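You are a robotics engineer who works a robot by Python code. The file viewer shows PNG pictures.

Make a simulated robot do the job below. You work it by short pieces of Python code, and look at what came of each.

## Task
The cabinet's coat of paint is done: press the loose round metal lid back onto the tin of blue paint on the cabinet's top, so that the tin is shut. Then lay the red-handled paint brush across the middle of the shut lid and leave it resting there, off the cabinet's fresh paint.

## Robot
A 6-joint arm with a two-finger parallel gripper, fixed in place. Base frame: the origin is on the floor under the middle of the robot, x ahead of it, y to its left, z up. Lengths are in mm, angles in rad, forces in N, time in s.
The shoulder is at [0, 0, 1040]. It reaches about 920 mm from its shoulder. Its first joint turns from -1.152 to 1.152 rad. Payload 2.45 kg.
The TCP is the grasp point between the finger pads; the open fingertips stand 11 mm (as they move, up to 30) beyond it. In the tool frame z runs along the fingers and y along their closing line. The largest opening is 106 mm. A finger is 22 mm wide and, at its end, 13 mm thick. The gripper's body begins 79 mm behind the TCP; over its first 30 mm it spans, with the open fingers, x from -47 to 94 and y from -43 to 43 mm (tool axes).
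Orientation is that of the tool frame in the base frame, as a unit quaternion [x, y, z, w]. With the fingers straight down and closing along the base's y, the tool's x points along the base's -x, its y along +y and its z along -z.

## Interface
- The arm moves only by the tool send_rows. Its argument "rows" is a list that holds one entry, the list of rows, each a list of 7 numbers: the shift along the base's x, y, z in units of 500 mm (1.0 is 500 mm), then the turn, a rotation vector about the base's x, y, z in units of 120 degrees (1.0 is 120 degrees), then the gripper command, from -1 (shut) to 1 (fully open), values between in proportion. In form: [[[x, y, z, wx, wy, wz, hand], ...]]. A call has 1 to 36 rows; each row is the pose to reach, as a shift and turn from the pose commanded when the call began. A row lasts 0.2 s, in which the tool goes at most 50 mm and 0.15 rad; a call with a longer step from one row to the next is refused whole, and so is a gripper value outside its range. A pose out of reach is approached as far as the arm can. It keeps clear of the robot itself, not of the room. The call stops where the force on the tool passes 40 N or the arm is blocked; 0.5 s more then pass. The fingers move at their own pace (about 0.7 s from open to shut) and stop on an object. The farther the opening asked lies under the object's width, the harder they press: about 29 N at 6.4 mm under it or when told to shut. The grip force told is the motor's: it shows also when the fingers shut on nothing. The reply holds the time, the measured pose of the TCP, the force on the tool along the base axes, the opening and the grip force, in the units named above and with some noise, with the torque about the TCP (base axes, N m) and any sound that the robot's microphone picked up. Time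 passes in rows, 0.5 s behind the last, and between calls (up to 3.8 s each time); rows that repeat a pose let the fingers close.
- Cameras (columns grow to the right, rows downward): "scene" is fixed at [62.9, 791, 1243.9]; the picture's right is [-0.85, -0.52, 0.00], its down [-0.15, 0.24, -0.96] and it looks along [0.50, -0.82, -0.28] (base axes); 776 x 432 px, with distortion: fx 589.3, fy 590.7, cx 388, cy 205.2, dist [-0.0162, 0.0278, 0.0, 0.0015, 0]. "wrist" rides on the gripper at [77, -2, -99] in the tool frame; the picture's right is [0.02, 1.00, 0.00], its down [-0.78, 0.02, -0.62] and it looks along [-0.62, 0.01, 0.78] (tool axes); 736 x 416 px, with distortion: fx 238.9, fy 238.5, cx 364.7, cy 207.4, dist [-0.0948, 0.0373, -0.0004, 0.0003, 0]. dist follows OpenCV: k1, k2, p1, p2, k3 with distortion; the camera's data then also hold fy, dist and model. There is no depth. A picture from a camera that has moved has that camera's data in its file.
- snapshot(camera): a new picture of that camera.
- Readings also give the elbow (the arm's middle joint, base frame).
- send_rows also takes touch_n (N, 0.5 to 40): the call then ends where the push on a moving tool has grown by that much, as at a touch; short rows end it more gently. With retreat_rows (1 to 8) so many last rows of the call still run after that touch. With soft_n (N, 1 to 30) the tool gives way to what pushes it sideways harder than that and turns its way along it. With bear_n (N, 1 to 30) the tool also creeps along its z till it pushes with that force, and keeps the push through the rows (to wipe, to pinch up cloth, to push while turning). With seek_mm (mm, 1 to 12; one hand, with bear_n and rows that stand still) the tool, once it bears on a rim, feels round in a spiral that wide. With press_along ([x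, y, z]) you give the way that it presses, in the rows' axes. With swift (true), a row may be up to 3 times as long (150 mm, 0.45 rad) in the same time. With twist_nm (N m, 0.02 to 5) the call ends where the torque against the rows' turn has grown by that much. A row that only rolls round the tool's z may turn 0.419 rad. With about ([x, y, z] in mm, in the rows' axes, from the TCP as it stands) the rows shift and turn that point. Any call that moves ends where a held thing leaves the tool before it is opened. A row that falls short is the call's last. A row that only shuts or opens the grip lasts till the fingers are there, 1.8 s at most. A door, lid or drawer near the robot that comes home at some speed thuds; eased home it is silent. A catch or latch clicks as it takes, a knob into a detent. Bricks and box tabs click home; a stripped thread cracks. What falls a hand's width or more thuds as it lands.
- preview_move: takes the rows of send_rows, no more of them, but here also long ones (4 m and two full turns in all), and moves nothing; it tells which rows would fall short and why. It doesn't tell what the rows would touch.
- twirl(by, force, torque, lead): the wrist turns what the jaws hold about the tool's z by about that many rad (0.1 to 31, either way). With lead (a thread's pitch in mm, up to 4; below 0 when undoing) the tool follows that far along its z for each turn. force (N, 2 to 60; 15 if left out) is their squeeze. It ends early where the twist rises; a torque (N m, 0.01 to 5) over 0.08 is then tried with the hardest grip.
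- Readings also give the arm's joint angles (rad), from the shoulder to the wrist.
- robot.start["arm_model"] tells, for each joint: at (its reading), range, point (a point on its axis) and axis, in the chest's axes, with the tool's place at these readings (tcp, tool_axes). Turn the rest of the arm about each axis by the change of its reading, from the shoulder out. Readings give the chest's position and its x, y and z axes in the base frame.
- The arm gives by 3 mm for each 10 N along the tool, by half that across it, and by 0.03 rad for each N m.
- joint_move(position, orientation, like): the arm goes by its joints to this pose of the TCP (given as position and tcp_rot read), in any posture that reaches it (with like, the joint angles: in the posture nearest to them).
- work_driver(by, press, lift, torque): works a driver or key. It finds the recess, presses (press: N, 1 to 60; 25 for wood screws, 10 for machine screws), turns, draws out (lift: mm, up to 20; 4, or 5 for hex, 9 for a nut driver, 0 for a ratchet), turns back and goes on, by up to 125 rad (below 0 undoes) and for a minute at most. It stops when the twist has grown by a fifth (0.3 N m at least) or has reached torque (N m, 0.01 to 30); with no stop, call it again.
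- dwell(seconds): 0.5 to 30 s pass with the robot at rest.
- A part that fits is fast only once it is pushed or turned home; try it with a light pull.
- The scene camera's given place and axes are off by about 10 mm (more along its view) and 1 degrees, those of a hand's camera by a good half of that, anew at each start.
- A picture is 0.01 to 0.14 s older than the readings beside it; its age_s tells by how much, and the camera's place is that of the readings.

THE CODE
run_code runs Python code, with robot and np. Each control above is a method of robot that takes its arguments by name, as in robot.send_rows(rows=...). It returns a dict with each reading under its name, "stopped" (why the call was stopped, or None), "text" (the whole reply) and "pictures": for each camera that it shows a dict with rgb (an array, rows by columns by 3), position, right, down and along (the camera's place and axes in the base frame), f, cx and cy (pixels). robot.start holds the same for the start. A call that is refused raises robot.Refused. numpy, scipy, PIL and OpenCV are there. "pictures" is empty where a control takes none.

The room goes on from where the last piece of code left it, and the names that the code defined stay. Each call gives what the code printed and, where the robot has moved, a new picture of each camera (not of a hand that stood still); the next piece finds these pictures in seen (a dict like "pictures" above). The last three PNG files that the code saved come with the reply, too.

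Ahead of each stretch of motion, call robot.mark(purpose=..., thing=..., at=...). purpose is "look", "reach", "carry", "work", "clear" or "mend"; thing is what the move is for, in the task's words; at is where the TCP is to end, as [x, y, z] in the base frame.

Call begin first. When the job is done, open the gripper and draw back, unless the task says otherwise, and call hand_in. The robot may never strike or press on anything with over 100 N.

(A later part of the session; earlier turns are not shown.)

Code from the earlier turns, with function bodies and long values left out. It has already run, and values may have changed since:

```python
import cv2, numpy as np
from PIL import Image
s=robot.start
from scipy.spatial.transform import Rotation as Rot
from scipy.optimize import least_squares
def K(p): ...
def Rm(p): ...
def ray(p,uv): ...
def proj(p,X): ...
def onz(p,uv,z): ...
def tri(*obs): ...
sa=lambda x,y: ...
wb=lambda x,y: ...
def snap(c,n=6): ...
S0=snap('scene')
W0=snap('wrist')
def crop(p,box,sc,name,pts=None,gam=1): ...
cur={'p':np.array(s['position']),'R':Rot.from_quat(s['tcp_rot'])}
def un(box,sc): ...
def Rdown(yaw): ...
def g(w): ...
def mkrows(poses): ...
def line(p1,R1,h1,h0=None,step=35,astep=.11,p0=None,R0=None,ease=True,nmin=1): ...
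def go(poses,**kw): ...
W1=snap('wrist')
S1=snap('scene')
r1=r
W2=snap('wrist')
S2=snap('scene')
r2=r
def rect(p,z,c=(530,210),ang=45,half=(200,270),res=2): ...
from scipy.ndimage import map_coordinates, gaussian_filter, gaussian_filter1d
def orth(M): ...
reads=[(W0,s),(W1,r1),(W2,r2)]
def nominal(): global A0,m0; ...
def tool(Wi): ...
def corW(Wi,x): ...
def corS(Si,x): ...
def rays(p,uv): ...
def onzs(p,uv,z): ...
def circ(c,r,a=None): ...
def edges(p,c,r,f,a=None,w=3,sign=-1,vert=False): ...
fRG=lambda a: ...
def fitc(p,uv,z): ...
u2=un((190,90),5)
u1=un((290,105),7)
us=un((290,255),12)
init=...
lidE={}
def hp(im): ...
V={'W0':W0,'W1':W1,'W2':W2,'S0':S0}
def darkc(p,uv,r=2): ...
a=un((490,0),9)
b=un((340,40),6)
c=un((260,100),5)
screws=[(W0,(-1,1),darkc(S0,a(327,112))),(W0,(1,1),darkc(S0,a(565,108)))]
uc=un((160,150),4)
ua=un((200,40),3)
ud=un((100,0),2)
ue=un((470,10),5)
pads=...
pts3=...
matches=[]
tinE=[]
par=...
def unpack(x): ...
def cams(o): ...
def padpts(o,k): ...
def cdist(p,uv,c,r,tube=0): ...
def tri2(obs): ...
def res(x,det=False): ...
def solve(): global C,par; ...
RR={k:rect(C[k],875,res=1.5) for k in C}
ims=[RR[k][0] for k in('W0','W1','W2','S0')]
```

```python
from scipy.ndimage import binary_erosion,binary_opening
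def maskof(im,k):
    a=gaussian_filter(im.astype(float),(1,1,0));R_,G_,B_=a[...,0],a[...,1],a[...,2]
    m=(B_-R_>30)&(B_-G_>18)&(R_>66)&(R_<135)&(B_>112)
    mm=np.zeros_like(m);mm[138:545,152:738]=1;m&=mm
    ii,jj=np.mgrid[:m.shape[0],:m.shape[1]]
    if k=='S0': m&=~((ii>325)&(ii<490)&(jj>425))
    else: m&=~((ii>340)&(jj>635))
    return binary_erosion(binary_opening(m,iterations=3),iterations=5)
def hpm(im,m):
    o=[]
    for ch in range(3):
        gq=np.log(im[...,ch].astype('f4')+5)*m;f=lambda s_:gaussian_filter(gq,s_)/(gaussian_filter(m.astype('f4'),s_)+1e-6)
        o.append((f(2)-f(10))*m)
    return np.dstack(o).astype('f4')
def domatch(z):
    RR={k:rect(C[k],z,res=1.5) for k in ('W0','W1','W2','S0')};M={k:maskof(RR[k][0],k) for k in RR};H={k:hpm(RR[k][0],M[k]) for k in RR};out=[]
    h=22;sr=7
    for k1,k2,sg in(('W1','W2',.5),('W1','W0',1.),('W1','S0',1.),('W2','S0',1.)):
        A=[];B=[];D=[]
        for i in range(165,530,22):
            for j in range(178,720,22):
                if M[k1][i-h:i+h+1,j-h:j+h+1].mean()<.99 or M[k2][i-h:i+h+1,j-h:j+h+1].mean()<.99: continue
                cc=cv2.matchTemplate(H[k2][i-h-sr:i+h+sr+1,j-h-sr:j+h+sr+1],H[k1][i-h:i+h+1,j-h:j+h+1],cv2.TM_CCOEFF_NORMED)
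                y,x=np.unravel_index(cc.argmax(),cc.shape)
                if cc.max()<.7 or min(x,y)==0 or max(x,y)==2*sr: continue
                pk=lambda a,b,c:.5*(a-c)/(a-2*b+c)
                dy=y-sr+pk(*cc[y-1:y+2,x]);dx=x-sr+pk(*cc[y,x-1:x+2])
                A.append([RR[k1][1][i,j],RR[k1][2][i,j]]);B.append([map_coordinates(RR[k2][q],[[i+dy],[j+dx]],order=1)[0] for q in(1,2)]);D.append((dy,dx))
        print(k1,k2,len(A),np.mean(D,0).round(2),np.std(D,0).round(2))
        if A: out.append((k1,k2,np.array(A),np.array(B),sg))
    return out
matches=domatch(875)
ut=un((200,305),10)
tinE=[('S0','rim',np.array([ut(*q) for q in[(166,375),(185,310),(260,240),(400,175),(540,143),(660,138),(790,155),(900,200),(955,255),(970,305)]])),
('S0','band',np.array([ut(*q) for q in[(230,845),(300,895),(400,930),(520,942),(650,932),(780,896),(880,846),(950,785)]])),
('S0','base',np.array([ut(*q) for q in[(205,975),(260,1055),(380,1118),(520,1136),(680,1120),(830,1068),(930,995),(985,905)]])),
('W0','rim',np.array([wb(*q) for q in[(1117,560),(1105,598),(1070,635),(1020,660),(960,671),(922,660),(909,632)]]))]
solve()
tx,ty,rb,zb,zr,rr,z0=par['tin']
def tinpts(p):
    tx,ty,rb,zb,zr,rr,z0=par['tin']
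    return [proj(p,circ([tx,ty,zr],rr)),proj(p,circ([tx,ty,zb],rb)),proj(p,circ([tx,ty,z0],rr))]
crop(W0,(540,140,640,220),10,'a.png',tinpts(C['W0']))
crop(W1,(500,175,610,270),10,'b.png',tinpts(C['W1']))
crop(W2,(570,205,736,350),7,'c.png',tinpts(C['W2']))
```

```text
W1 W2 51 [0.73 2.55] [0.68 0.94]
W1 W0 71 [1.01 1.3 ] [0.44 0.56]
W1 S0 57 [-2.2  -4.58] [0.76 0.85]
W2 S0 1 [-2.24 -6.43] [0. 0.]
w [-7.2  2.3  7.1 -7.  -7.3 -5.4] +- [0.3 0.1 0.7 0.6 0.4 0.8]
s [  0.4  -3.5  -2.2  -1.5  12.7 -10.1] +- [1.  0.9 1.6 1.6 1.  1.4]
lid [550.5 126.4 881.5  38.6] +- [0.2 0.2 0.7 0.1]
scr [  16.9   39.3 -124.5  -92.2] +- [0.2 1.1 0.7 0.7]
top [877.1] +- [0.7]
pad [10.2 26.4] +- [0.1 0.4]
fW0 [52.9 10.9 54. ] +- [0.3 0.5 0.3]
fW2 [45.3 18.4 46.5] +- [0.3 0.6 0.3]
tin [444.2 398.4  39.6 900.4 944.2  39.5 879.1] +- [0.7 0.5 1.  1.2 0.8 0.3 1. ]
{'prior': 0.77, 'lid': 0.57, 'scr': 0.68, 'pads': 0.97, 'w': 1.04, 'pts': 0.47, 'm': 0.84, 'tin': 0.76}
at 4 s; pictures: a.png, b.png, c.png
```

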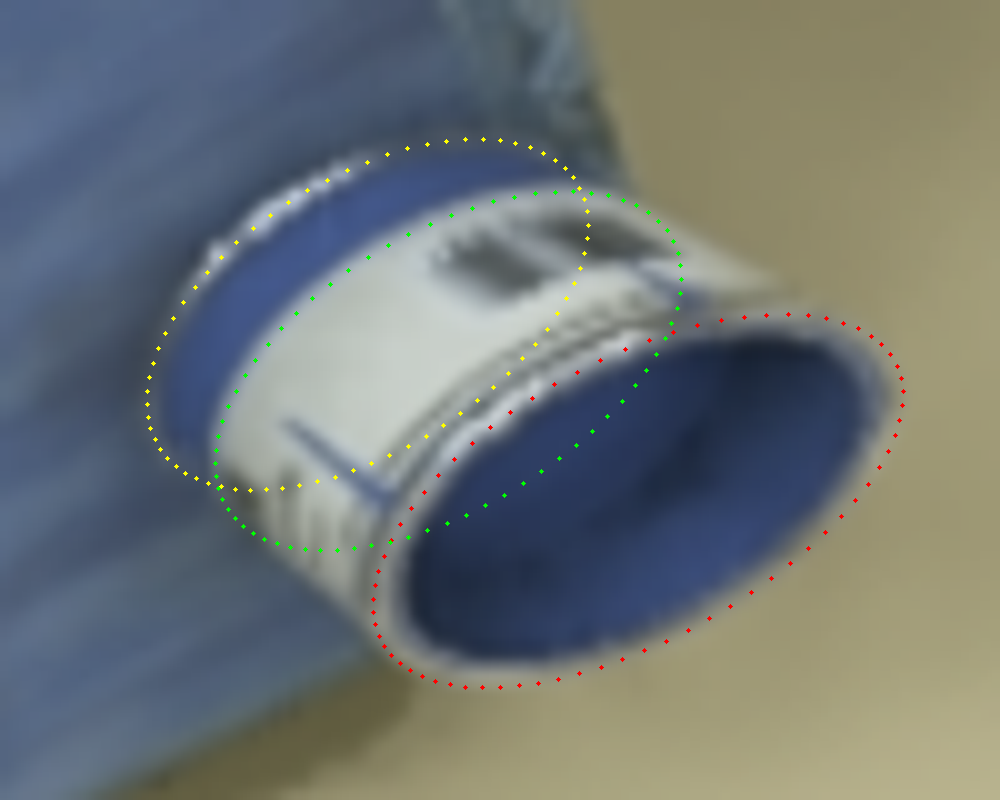

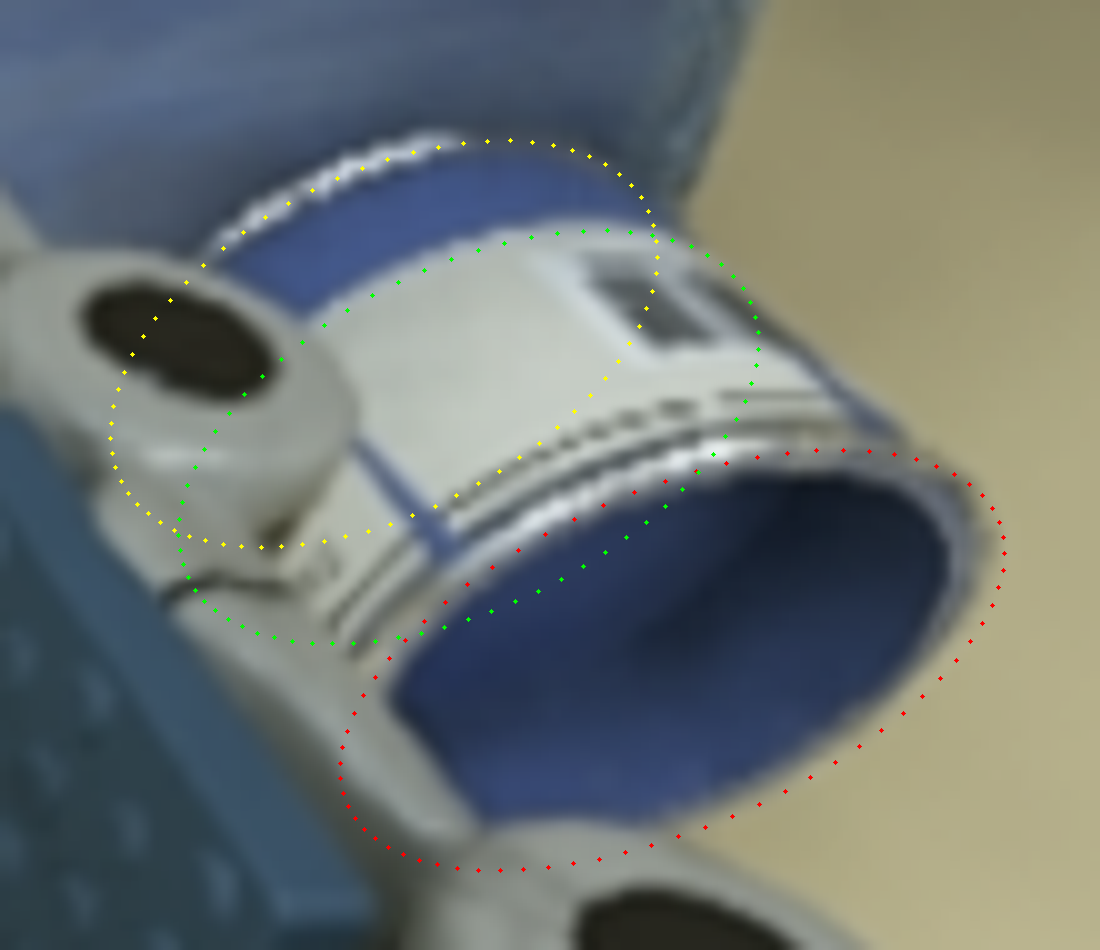

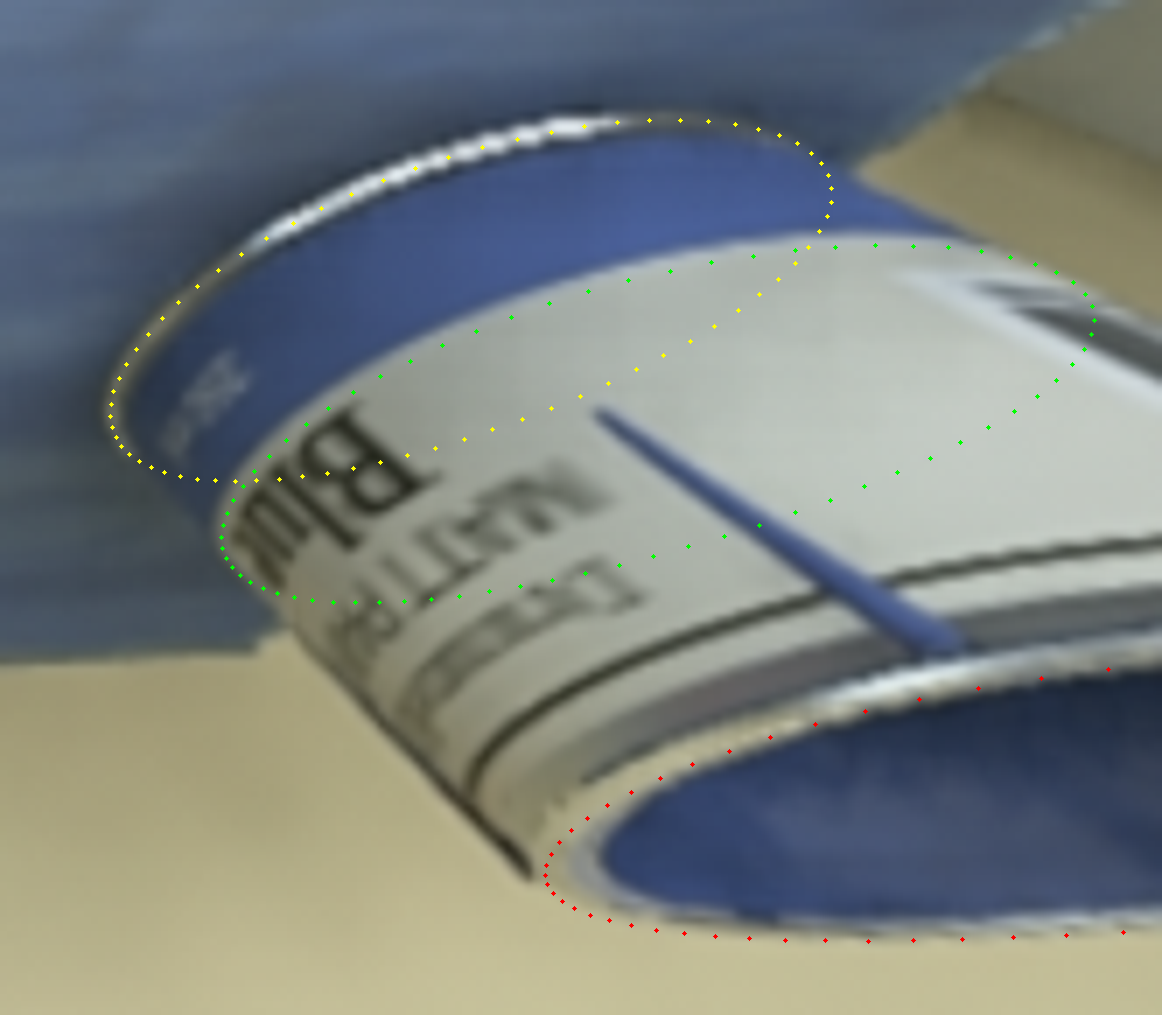

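```python
ua0=un((540,140),10);ua1=un((500,175),10);ua2=un((570,205),7)
tinE=tinE[:4]+[('W0','band',np.array([ua0(*q) for q in[(218,430),(255,355),(330,275),(420,222),(500,195),(560,186)]])),
('W1','band',np.array([ua1(*q) for q in[(330,310),(400,270),(480,240),(560,222),(640,222)]])),
('W2','band',np.array([ua2(*q) for q in[(216,525),(250,460),(330,393),(440,332),(560,286),(700,250),(830,234),(930,234)]])),
('W2','base',np.array([ua2(*q) for q in[(108,420),(125,355),(180,293),(260,233),(380,173),(500,128),(620,112),(720,114),(790,137)]])),
('W1','base',np.array([ua1(*q) for q in[(230,220),(330,166),(430,132),(530,134),(600,157)]])),
('W2','rim',np.array([ua2(*q) for q in[(545,893),(620,920),(720,931),(860,937),(1000,934),(1130,925)]])),
('W1','rim',np.array([ua1(*q) for q in[(975,490),(995,540),(985,605),(950,655),(880,715),(800,770)]]))]
matches=domatch(877)
solve()
# joint caps of the fingers
def blob(p,uv,r=16):
    gq=p['rgb'].astype(float).mean(2);n,lab=cv2.connectedComponents((gq<75).astype('u1'));m=lab==lab[int(round(uv[1])),int(round(uv[0]))]
    yy,xx=np.nonzero(m);return np.array([xx.mean(),yy.mean()]),m.sum()
def intool(k,uv,x):
    t,R=tool(V[k]);o=R.T@(C[k]['position']-t);d=R.T@rays(C[k],[uv])[0];return o+d*(x-o[0])/d[0]
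for k,l in(('W1',[(194,203),(517,209),(133,268),(571,274)]),('W2',[(221,192),(493,197),(174,249),(535,254)])):
    for uv in l:
        b_,n=blob(V[k],uv);print(k,b_.round(1),n,intool(k,b_,13).round(1))
```

```text
W1 W2 50 [0.47 0.82] [0.42 0.75]
W1 W0 69 [0.55 1.24] [0.62 1.09]
W1 S0 79 [-0.54 -1.01] [0.43 1.61]
W2 S0 56 [-1.   -1.73] [0.35 1.23]
w [-6.3  2.6  6.  -6.5 -7.2 -3.6] +- [0.3 0.1 0.7 0.5 0.4 0.8]
s [ 0.4 -4.5 -3.  -4.3 14.  -8.8] +- [0.9 0.8 1.  0.9 0.7 1.2]
lid [549.8 125.9 882.4  38.6] +- [0.2 0.2 0.7 0.1]
scr [  16.9   41.  -125.4  -93.2] +- [0.2 1.4 0.8 0.9]
top [878.3] +- [0.7]
pad [10.3 26.6] +- [0.1 0.4]
fW0 [53.5 10.9 54.7] +- [0.3 0.5 0.3]
fW2 [45.9 18.6 47.1] +- [0.3 0.6 0.3]
tin [443.8 397.3  39.5 900.3 943.9  39.7 879.7] +- [0.3 0.3 0.5 0.8 0.7 0.2 0.8]
{'prior': 0.68, 'lid': 0.57, 'scr': 0.96, 'pads': 1.08, 'w': 2.3, 'pts': 0.51, 'm': 0.81, 'tin': 0.78}
W1 [194.7 203. ] 156 [ 13.  -64.9 -19.9]
W1 [517.6 208.7] 150 [ 13.   64.7 -20.6]
W1 [133.1 268.3] 429 [ 13.  -66.1 -51.6]
W1 [571.5 273.6] 379 [ 13.   65.7 -52.1]
W2 [221.3 192.4] 127 [ 13.  -57.4 -12.5]
W2 [492.5 197.3] 123 [ 13.   57.2 -13.1]
W2 [173.5 249.2] 319 [ 13.  -58.6 -44. ]
W2 [534.9 254.4] 297 [ 13.   58.2 -44.5]
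at 4 s; pictures: none, as the robot has not moved
```

```python
def ext(w): return 30-50+np.sqrt(2500-(w/2+12.95-26.7)**2)
cur['p']=cur['p']+[-0.8,0.5,-0.4]
robot.mark(purpose='reach',thing='round metal lid',at=[550,126,903])
r=go(line((550,126,904),Rdown(40),g(85),h0=g(92),step=9))
W3=snap('wrist');S3=snap('scene');r3=r;reads.append((W3,r3))
print(tool(W3)[0],Rot.from_matrix(tool(W3)[1]).as_quat())
c3=corW(W3,par['w'])
crop(W3,(220,80,500,270),6,'a.png',[proj(c3,circ(par['lid'][:3],par['lid'][3]))])
crop(S3,(290,165,390,310),8,'b.png')
```

```text
t: 4.9
position: [549.3, 124.6, 903.7]
tcp_rot: [-0.343, 0.939, 0.003, -0.001]
force: [0.4, -0.2, -0.7]
wrist_torque: [-0.03, 0.02, 0.02]
grip_width: 83.6
grip_force: 0.1
joint angles: [-0.222, 0.749, 0.0, 2.073, 0.005, 1.574, -0.478]
elbow: [206.8, 47.6, 1269.9]
joints allow a turn about the tool's z of: [3.491, -2.443]
chest position: [0.0, -0.6, 1041.1]
chest axes: [[1.0, 0.0, 0.0], [0.0, 1.0, 0.0], [0.0, 0.0, 1.0]]
[549.38577639 125.55939294 904.24352874] [-0.34302801  0.93932146  0.00230587 -0.00128764]
at 5 s; pictures: scene, wrist, a.png, b.png
```

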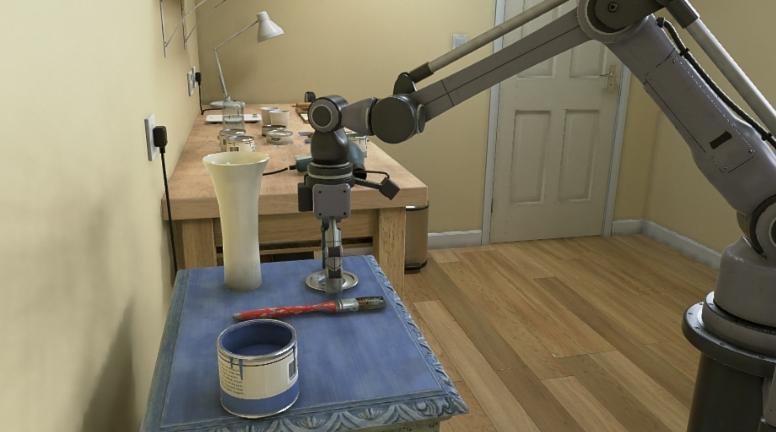

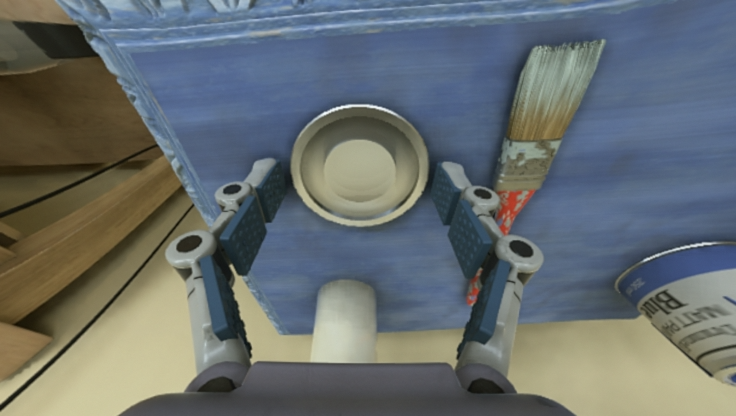

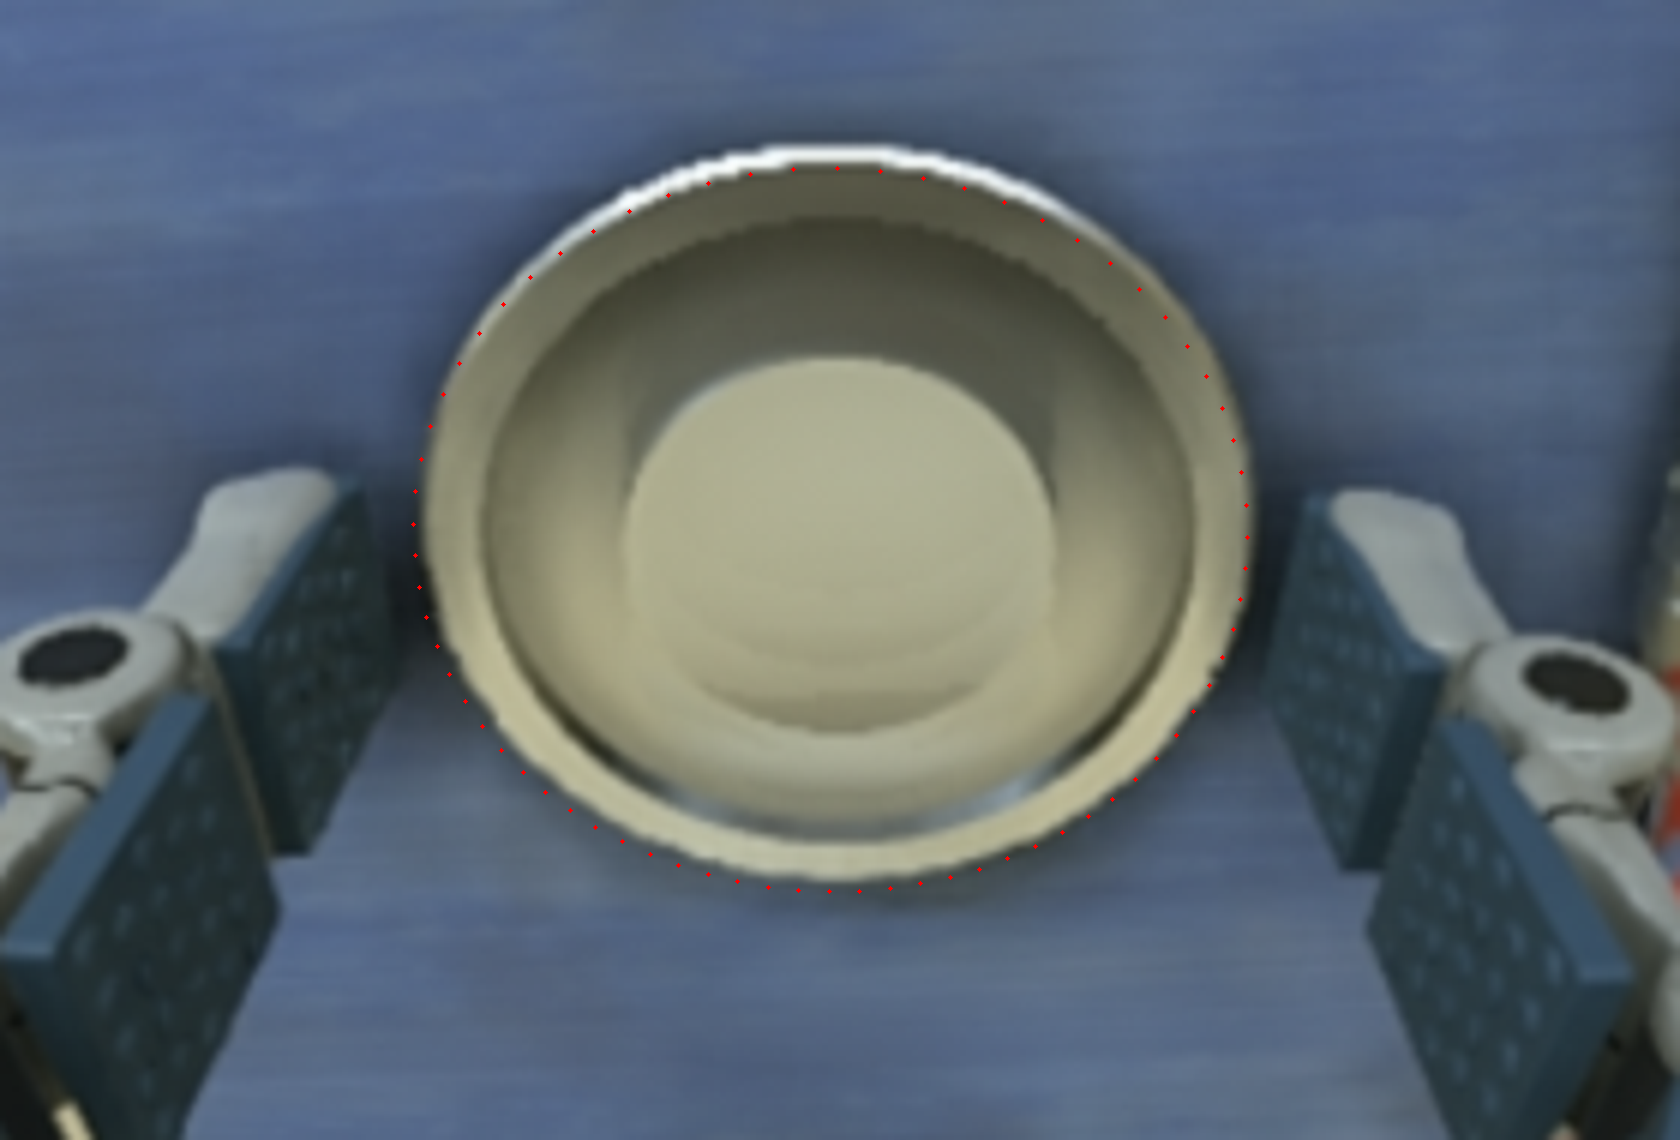

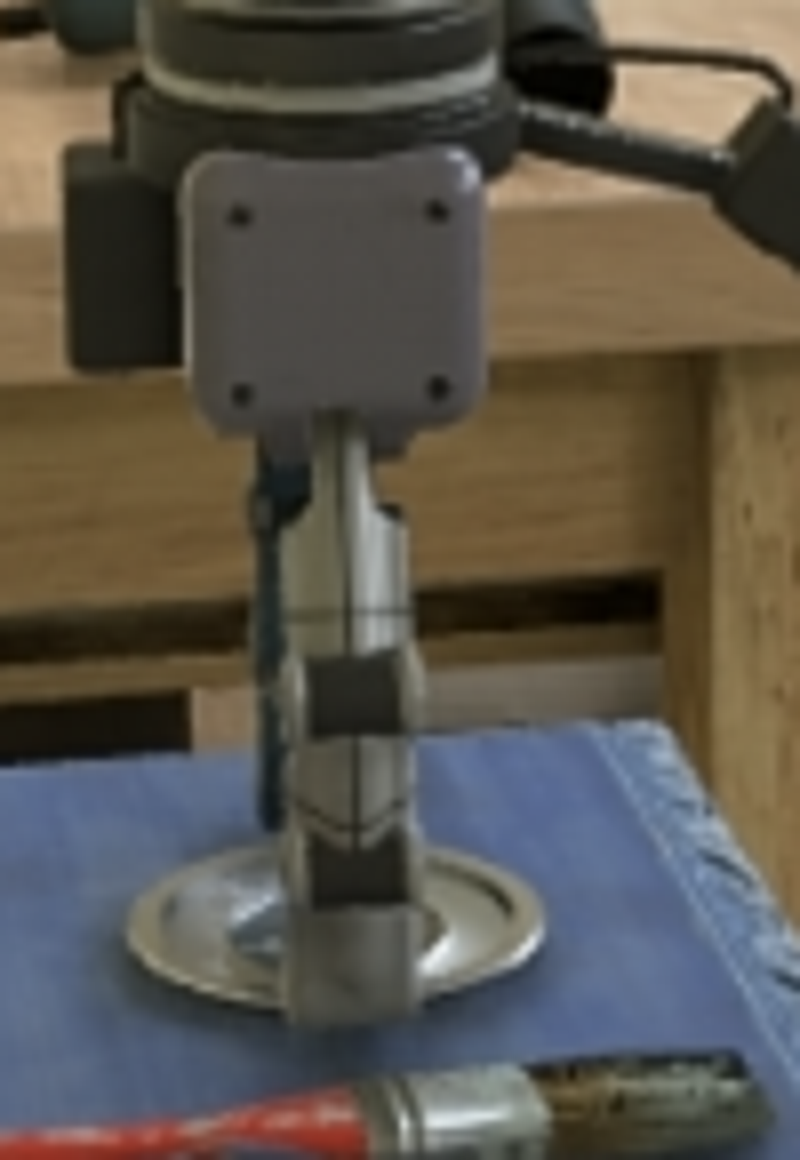

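```python
V['W3']=W3
for k in V:
    if k[0]=='W': V[k]['key']=k; par['d'+k]=np.zeros(6)
DO={}
def tool(Wi):
    R=orth(Rm(Wi)).T@A0;t=Wi['position']-R@m0
    d=DO.get('d'+Wi.get('key',''))
    if d is not None: t=t+d[:3];R=Rot.from_rotvec(d[3:]*1e-3).as_matrix()@R
    return t,R
res0=res
def res(x,det=False):
    o=unpack(x);DO.update({k:v for k,v in o.items() if k[:2]=='dW'})
    R=res0(x,True);R['d']=np.concatenate([v/np.array([.8,.8,.6,1.5,1.5,1.5]) for k,v in o.items() if k[:2]=='dW'])
    return R if det else np.concatenate(list(R.values()))
u3=un((220,80),6);c=fitc(c3,[u3(422,510),u3(1255,520),u3(835,143),u3(835,883)],882)
lidE['W3']=edges(c3,[c[0],c[1],882],c[2],fRG,w=2.5)
f=un((290,165),8)
for idn,q in zip([(-1,0),(1,0),(-1,1),(1,1)],[(240,215),(437,209),(242,394),(437,387)]): screws.append((W3,idn,darkc(S3,f(*q))))
pads['W3']=(83.6,[u3(*q) for q in[(362,478),(403,668),(1306,498),(1262,688),(246,650),(310,853),(1412,673),(1341,869)]]);par['fW3']=np.array([42,21,42.])
solve()
t,R=tool(W3);print(t,'lid in tool',R.T@(par['lid'][:3]-t),'ext',ext(83.6),ext(77),ext(75))
for uv in[(232,189),(483,193),(189,243),(521,248)]:
    b_,n=blob(W3,uv);print(b_.round(1),n,intool('W3',b_,13).round(1))
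```

```text
w [-7.1  2.5  5.3 -3.9 -0.1 -6.7] +- [0.3 0.3 0.7 1.4 1.4 2. ]
s [-2.2 -6.5 -8.1 -8.1 12.7 -5.2] +- [2.  2.2 1.2 0.9 0.7 2.3]
lid [549.2 125.5 881.1  38.8] +- [0.7 0.6 0.8 0.1]
scr [  16.9   38.6 -123.   -91.1] +- [0.1 1.2 0.8 0.8]
top [877.1] +- [0.8]
pad [10.3 27.1] +- [0.1 0.3]
fW0 [53.6 11.  54.6] +- [0.3 0.5 0.3]
fW2 [45.9 18.4 47. ] +- [0.3 0.6 0.3]
tin [441.7 397.1  39.5 898.6 942.1  39.7 878. ] +- [0.9 1.  0.5 0.9 0.8 0.3 0.9]
dW0 [ 1.1  0.  -0.1 -0.5 -1.1 -0.8] +- [1.  0.7 0.5 1.2 1.4 1.2]
dW1 [-0.6  0.6  0.2 -0.2  0.7 -0. ] +- [0.6 0.5 0.4 1.1 1.2 1. ]
dW2 [-0.9 -0.6 -0.2 -0.7  2.1  0.6] +- [0.6 0.5 0.4 1.1 1.3 1.1]
dW3 [ 0.5 -0.1  0.1 -0.4  0.   0. ] +- [0.7 0.5 0.4 1.4 1.3 1.5]
fW3 [42.2 21.5 43.3] +- [0.3 0.6 0.3]
{'prior': 0.7, 'lid': 0.37, 'scr': 0.3, 'pads': 0.92, 'w': 2.1, 'pts': 0.67, 'm': 0.39, 'tin': 0.65, 'd': 0.61}
[549.84389925 125.49666311 904.3845929 ] lid in tool [ 0.43471529  0.28423803 23.30976841] ext 21.390790038364813 23.444648692330333 23.999289766995105
[231.7 189.1] 125 [ 13.  -53.6 -11.1]
[482.3 193.5] 122 [ 13.   53.5 -10.8]
[188.7 243.4] 291 [ 13.  -54.4 -42.5]
[521.  248.3] 273 [ 13.   54.4 -42.3]
at 5 s; pictures: none, as the robot has not moved
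```

```python
p=np.array([550,126,901.7]);R40=Rdown(40)
r=go([(p,R40,g(85)),(p,R40,g(79)),(p,R40,g(72)),(p,R40,g(72))])
W4=snap('wrist');S4=snap('scene');r4=r;reads.append((W4,r4))
def toolcam(Wi):
    c=corW(Wi,par['w']);t,R=tool(Wi);q=dict(c);q['position']=R.T@(c['position']-t);q['right'],q['down'],q['along']=Rm(c)@R;return q
def lidtool(Wi,c0=(0,0,21),a=None,w=4,f=fRG):
    q=toolcam(Wi);a=np.r_[np.arange(-60,61,4.),np.arange(125,236,4.)] if a is None else a;c=np.array(c0,float)
    for it in range(2):
        e=edges(q,c,38.8,f,a=a,w=w if it==0 else 2)
        o=least_squares(lambda x:cdist(q,e,x,38.1,.7),c,loss='soft_l1',f_scale=.3);c=o.x
    print('lid in tool',c.round(2),'rms',np.std(o.fun).round(2));return c,e
c,e=lidtool(W4)
crop(W4,(220,80,500,270),6,'a.png',[e])
```

```text
t: 6.3
position: [550.2, 124.9, 902.5]
tcp_rot: [-0.343, 0.939, 0.003, -0.001]
force: [1.3, -0.7, -0.2]
mean force: [-0.05, -0.01, 0.37]
wrist_torque: [-0.01, -0.02, 0.0]
grip_width: 77.6
grip_force: 17.1
joint angles: [-0.222, 0.75, 0.0, 2.079, 0.003, 1.573, -0.478]
elbow: [206.3, 44.8, 1268.3]
joints allow a turn about the tool's z of: [3.491, -2.443]
chest position: [0.0, -0.6, 1041.1]
chest axes: [[1.0, 0.0, 0.0], [0.0, 1.0, 0.0], [0.0, 0.0, 1.0]]
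lid in tool [ 0.4  -0.18 21.31] rms 0.15
at 6 s; pictures: scene, wrist, a.png
```

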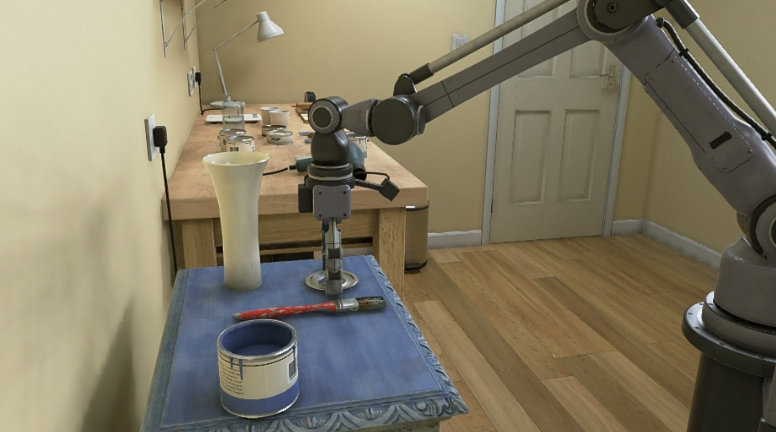

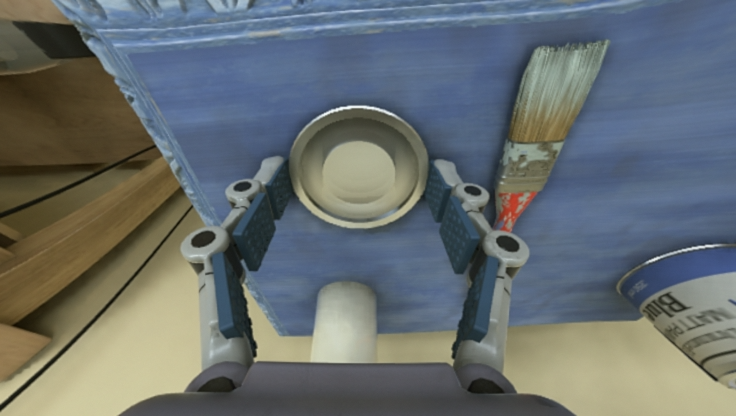

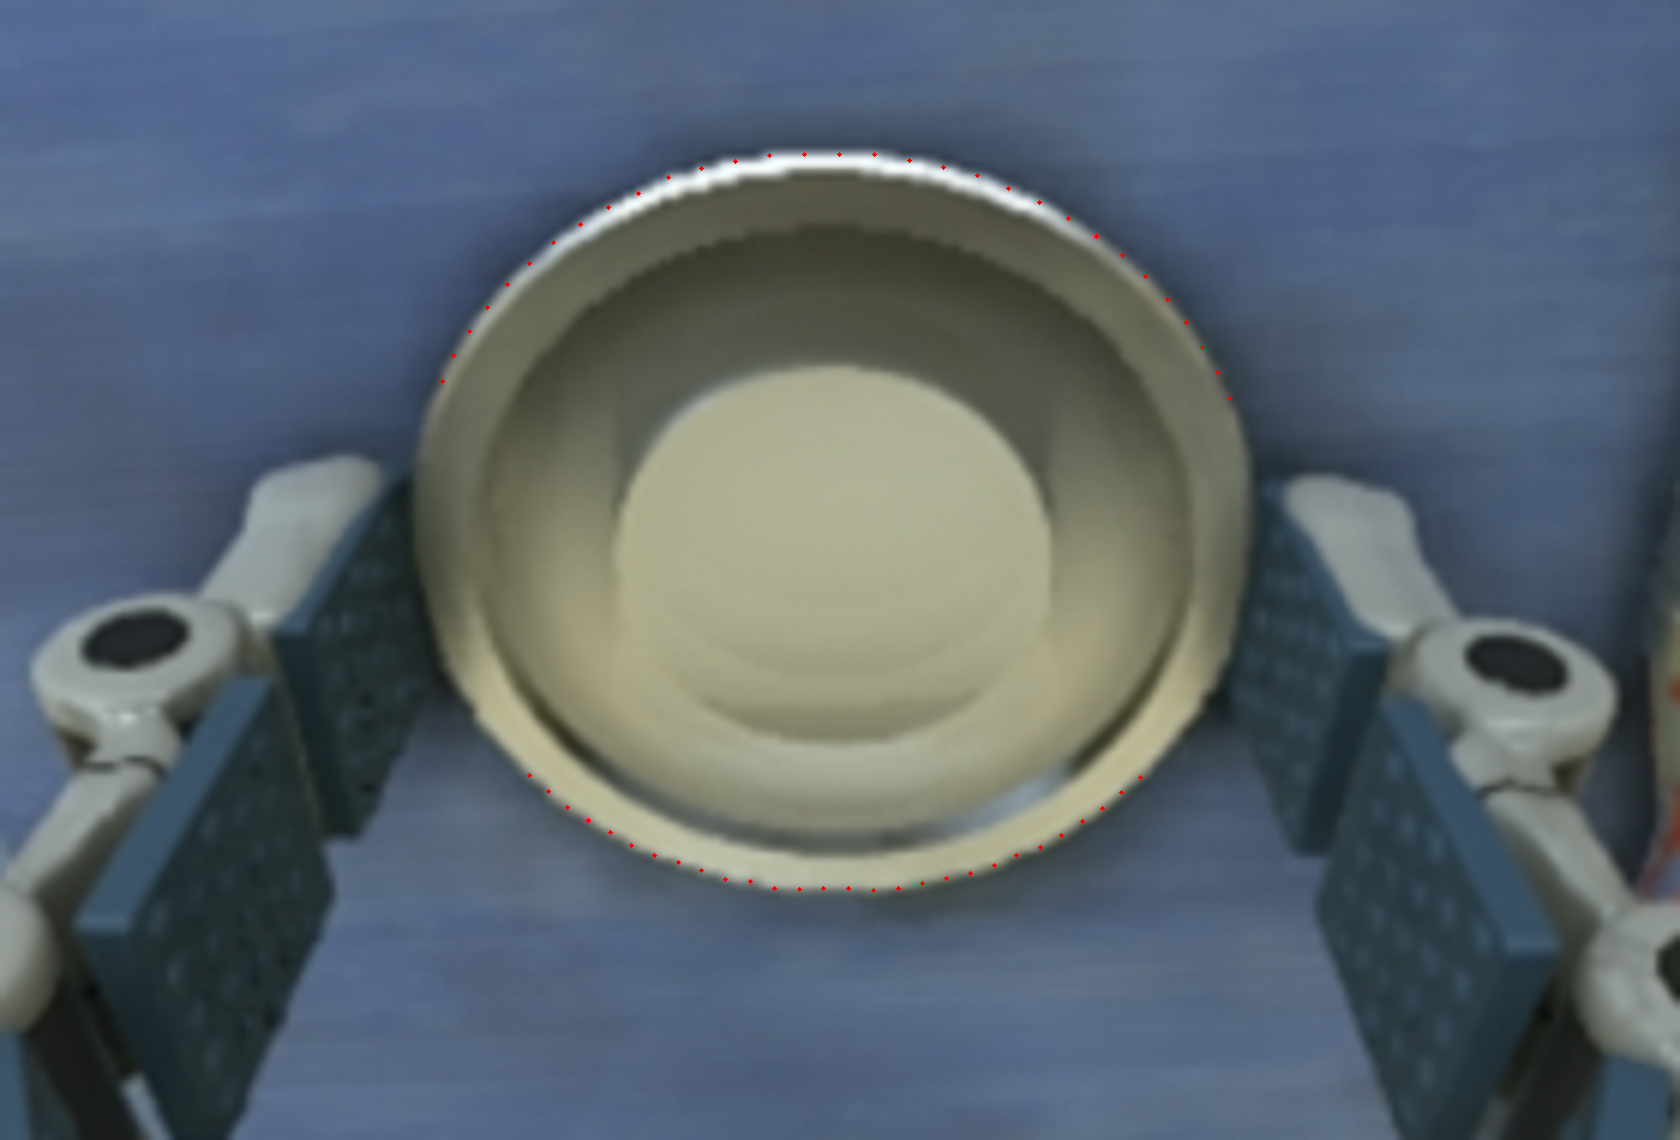

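```python
def bez(ps,R1,h0,h1,n):
    from math import comb
    ps=np.array([cur['p']]+list(ps),float);m=len(ps)-1;rv=(R1*cur['R'].inv()).as_rotvec();out=[]
    for i in range(1,n+1):
        t=i/n;t=.25*t+.75*(3*t*t-2*t**3)
        out.append((sum(comb(m,k)*t**k*(1-t)**(m-k)*ps[k] for k in range(m+1)),Rot.from_rotvec(rv*t)*cur['R'],h0+(h1-h0)*t))
    return out
robot.mark(purpose='carry',thing='round metal lid',at=[442,397,967])
r=go(bez([(550,126,985),(480,270,1008),(442,397,990)],R40,g(72),g(72),15))
W5=snap('wrist');S5=snap('scene');r5=r;reads.append((W5,r5))
c,e=lidtool(W5)
c5=corW(W5,par['w']);print(tool(W5)[0])
crop(W5,(240,70,480,260),6,'a.png',[e,tinpts(c5)[0]])
crop(S5,(190,150,330,432),5,'b.png')
```

```text
t: 9.7
position: [441.4, 396.4, 988.8]
tcp_rot: [-0.343, 0.939, 0.002, -0.001]
force: [-0.3, -0.5, -0.2]
wrist_torque: [-0.02, -0.01, 0.0]
grip_width: 77.6
grip_force: 17.3
joint angles: [-0.73, 0.744, 0.0, 1.759, 0.003, 1.571, 0.031]
elbow: [158.1, 142.9, 1266.4]
joints allow a turn about the tool's z of: [2.967, -2.967]
chest position: [0.0, -0.6, 1041.1]
chest axes: [[1.0, 0.0, 0.0], [0.0, 1.0, 0.0], [0.0, 0.0, 1.0]]
lid in tool [ 0.4  -0.23 21.28] rms 0.19
[442.60956009 397.36635023 989.62551601]
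at 10 s; pictures: scene, wrist, a.png, b.png
```

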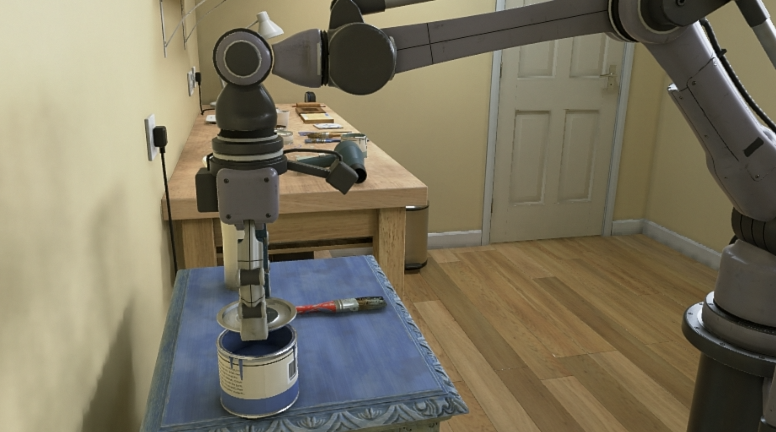

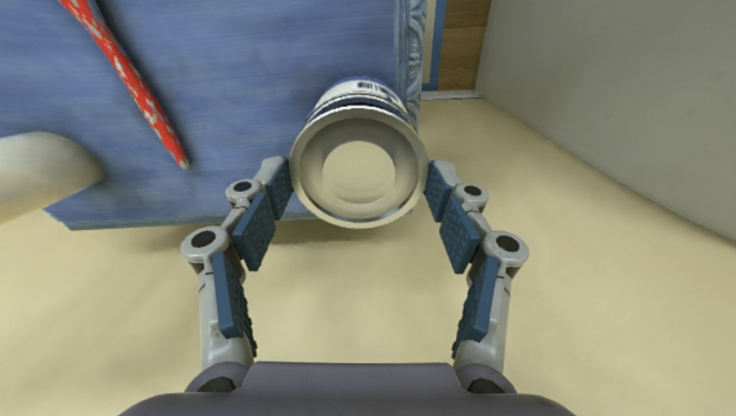

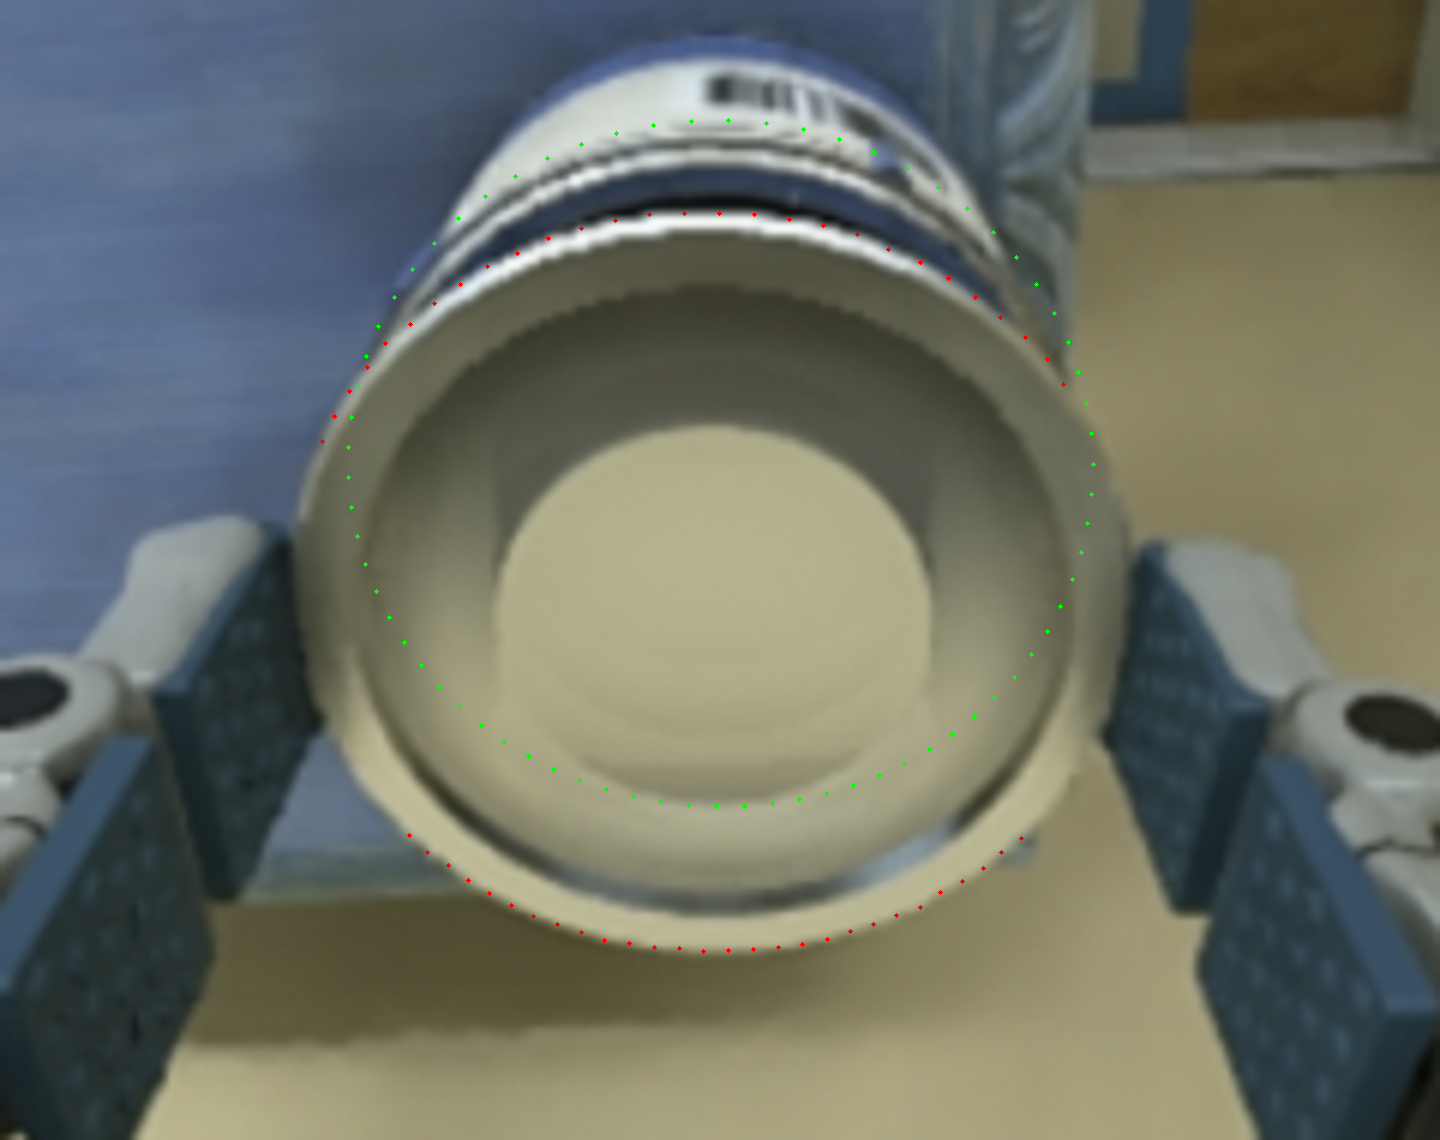

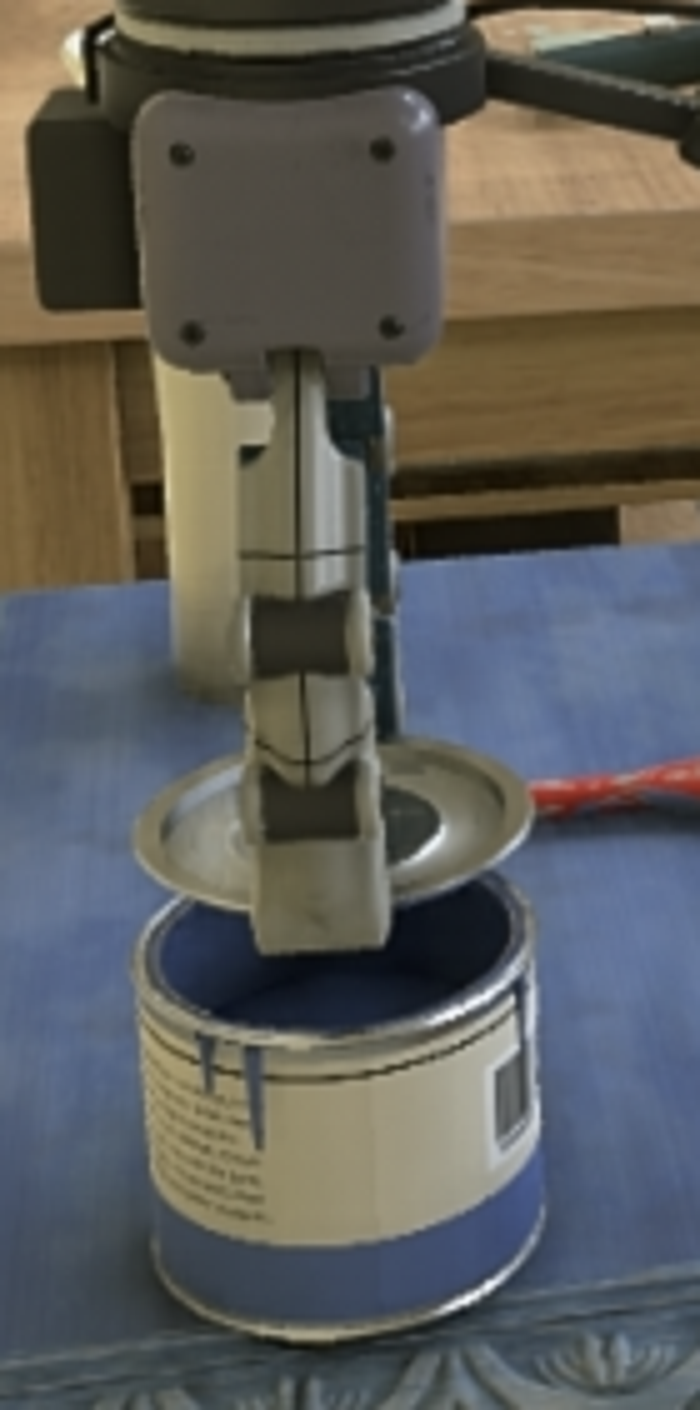

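```python
def addview(k,Wi): V[k]=Wi;Wi['key']=k;par['d'+k]=np.zeros(6)
addview('W5',W5)
u5=un((240,70),6);f=un((190,150),5)
for idn,q in zip([(-1,0),(1,0),(-1,1),(1,1)],[(182,153),(382,148),(193,332),(392,326)]): screws.append((W5,idn,f(*q)))
tinE+=[('W5','band',np.array([u5(*q) for q in[(470,185),(520,130),(600,82),(660,64),(720,58),(790,68),(860,98),(920,143),(965,195)]])),
('W5','rim',np.array([u5(*q) for q in[(440,258),(500,208),(560,176),(640,153),(720,147),(800,156),(880,183),(950,226),(1005,275)]]))]
pts3[1]['W5']=(71,229)
heldS=[('W5',np.array([f(*q) for q in[(134,842),(145,812),(185,780),(230,760),(150,877),(200,903),(240,911),(420,739),(470,748),(515,775),(533,805),(522,840),(480,874),(420,898)]]))]
heldW=[('W5',lidtool(W4)[1])]
par['held']=np.array([.4,-.2,21.3])
res1=res
def res(x,det=False):
    R=res1(x,True);o=unpack(x);Cc=cams(o);l=[]
    for lst,cam in((heldS,'S0'),(heldW,None)):
        for k,e in lst:
            t,Rr=tool(V[k]);l.append(cdist(Cc[cam or k],e,t+Rr@o['held'],o['lid'][3]-.7,.7))
    R['held']=np.concatenate(l)/.4
    return R if det else np.concatenate(list(R.values()))
solve()
t,R=tool(W5);L=t+R@par['held'];print('lid',L,'tin-lid',par['tin'][[0,1,4]]-L)
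crop(W5,(280,65,440,165),9,'a.png',tinpts(C['W5'])[:2])
crop(S5,(205,285,315,425),9,'b.png',tinpts(C['S0'])+[proj(C['S0'],circ(L,38.8))])
```

```text
lid in tool [ 0.4  -0.18 21.31] rms 0.15
w [-7.   2.5  5.1 -4.4  0.1 -5.7] +- [0.3 0.2 0.7 1.2 1.3 1.9]
s [-1.1 -5.3 -8.3 -8.5 12.5 -6.7] +- [1.7 1.7 1.1 0.9 0.6 2.1]
lid [549.5 125.5 881.   38.8] +- [0.6 0.5 0.8 0.1]
scr [  16.9   37.8 -123.2  -91.2] +- [0.1 1.1 0.7 0.7]
top [877.] +- [0.8]
pad [10.3 27.1] +- [0.1 0.3]
fW0 [53.7 11.  54.6] +- [0.3 0.5 0.3]
fW2 [46.  18.5 47. ] +- [0.3 0.6 0.3]
tin [442.4 397.6  39.4 898.5 942.2  39.4 877.7] +- [0.8 0.7 0.3 0.8 0.7 0.2 0.8]
dW0 [ 1.4  0.1 -0.1 -0.5 -0.7 -1. ] +- [0.9 0.7 0.5 1.2 1.2 1.2]
dW1 [-0.2  0.8  0.1 -0.   0.6 -0.6] +- [0.6 0.5 0.3 1.  1.  1. ]
dW2 [-0.5 -0.5 -0.4 -0.5  1.6 -0. ] +- [0.6 0.5 0.4 1.1 1.1 1. ]
dW3 [ 0.8  0.  -0.  -0.6 -0.4  0. ] +- [0.6 0.5 0.4 1.5 1.3 1.5]
fW3 [42.3 21.6 43.4] +- [0.2 0.6 0.3]
dW5 [-1.2 -0.3  0.5  0.1  1.   0.6] +- [0.8 0.7 0.4 1.3 1.4 1.5]
held [ 0.5 -0.1 21.3] +- [0.2 0.1 0.6]
{'prior': 0.69, 'lid': 0.38, 'scr': 0.39, 'pads': 0.92, 'w': 2.24, 'pts': 0.7, 'm': 0.39, 'tin': 0.66, 'd': 0.64, 'held': 0.61}
lid [441.14040153 396.77218666 968.77277012] tin-lid [  1.28254093   0.81253317 -26.55214191]
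at 10 s; pictures: a.png, b.png
```

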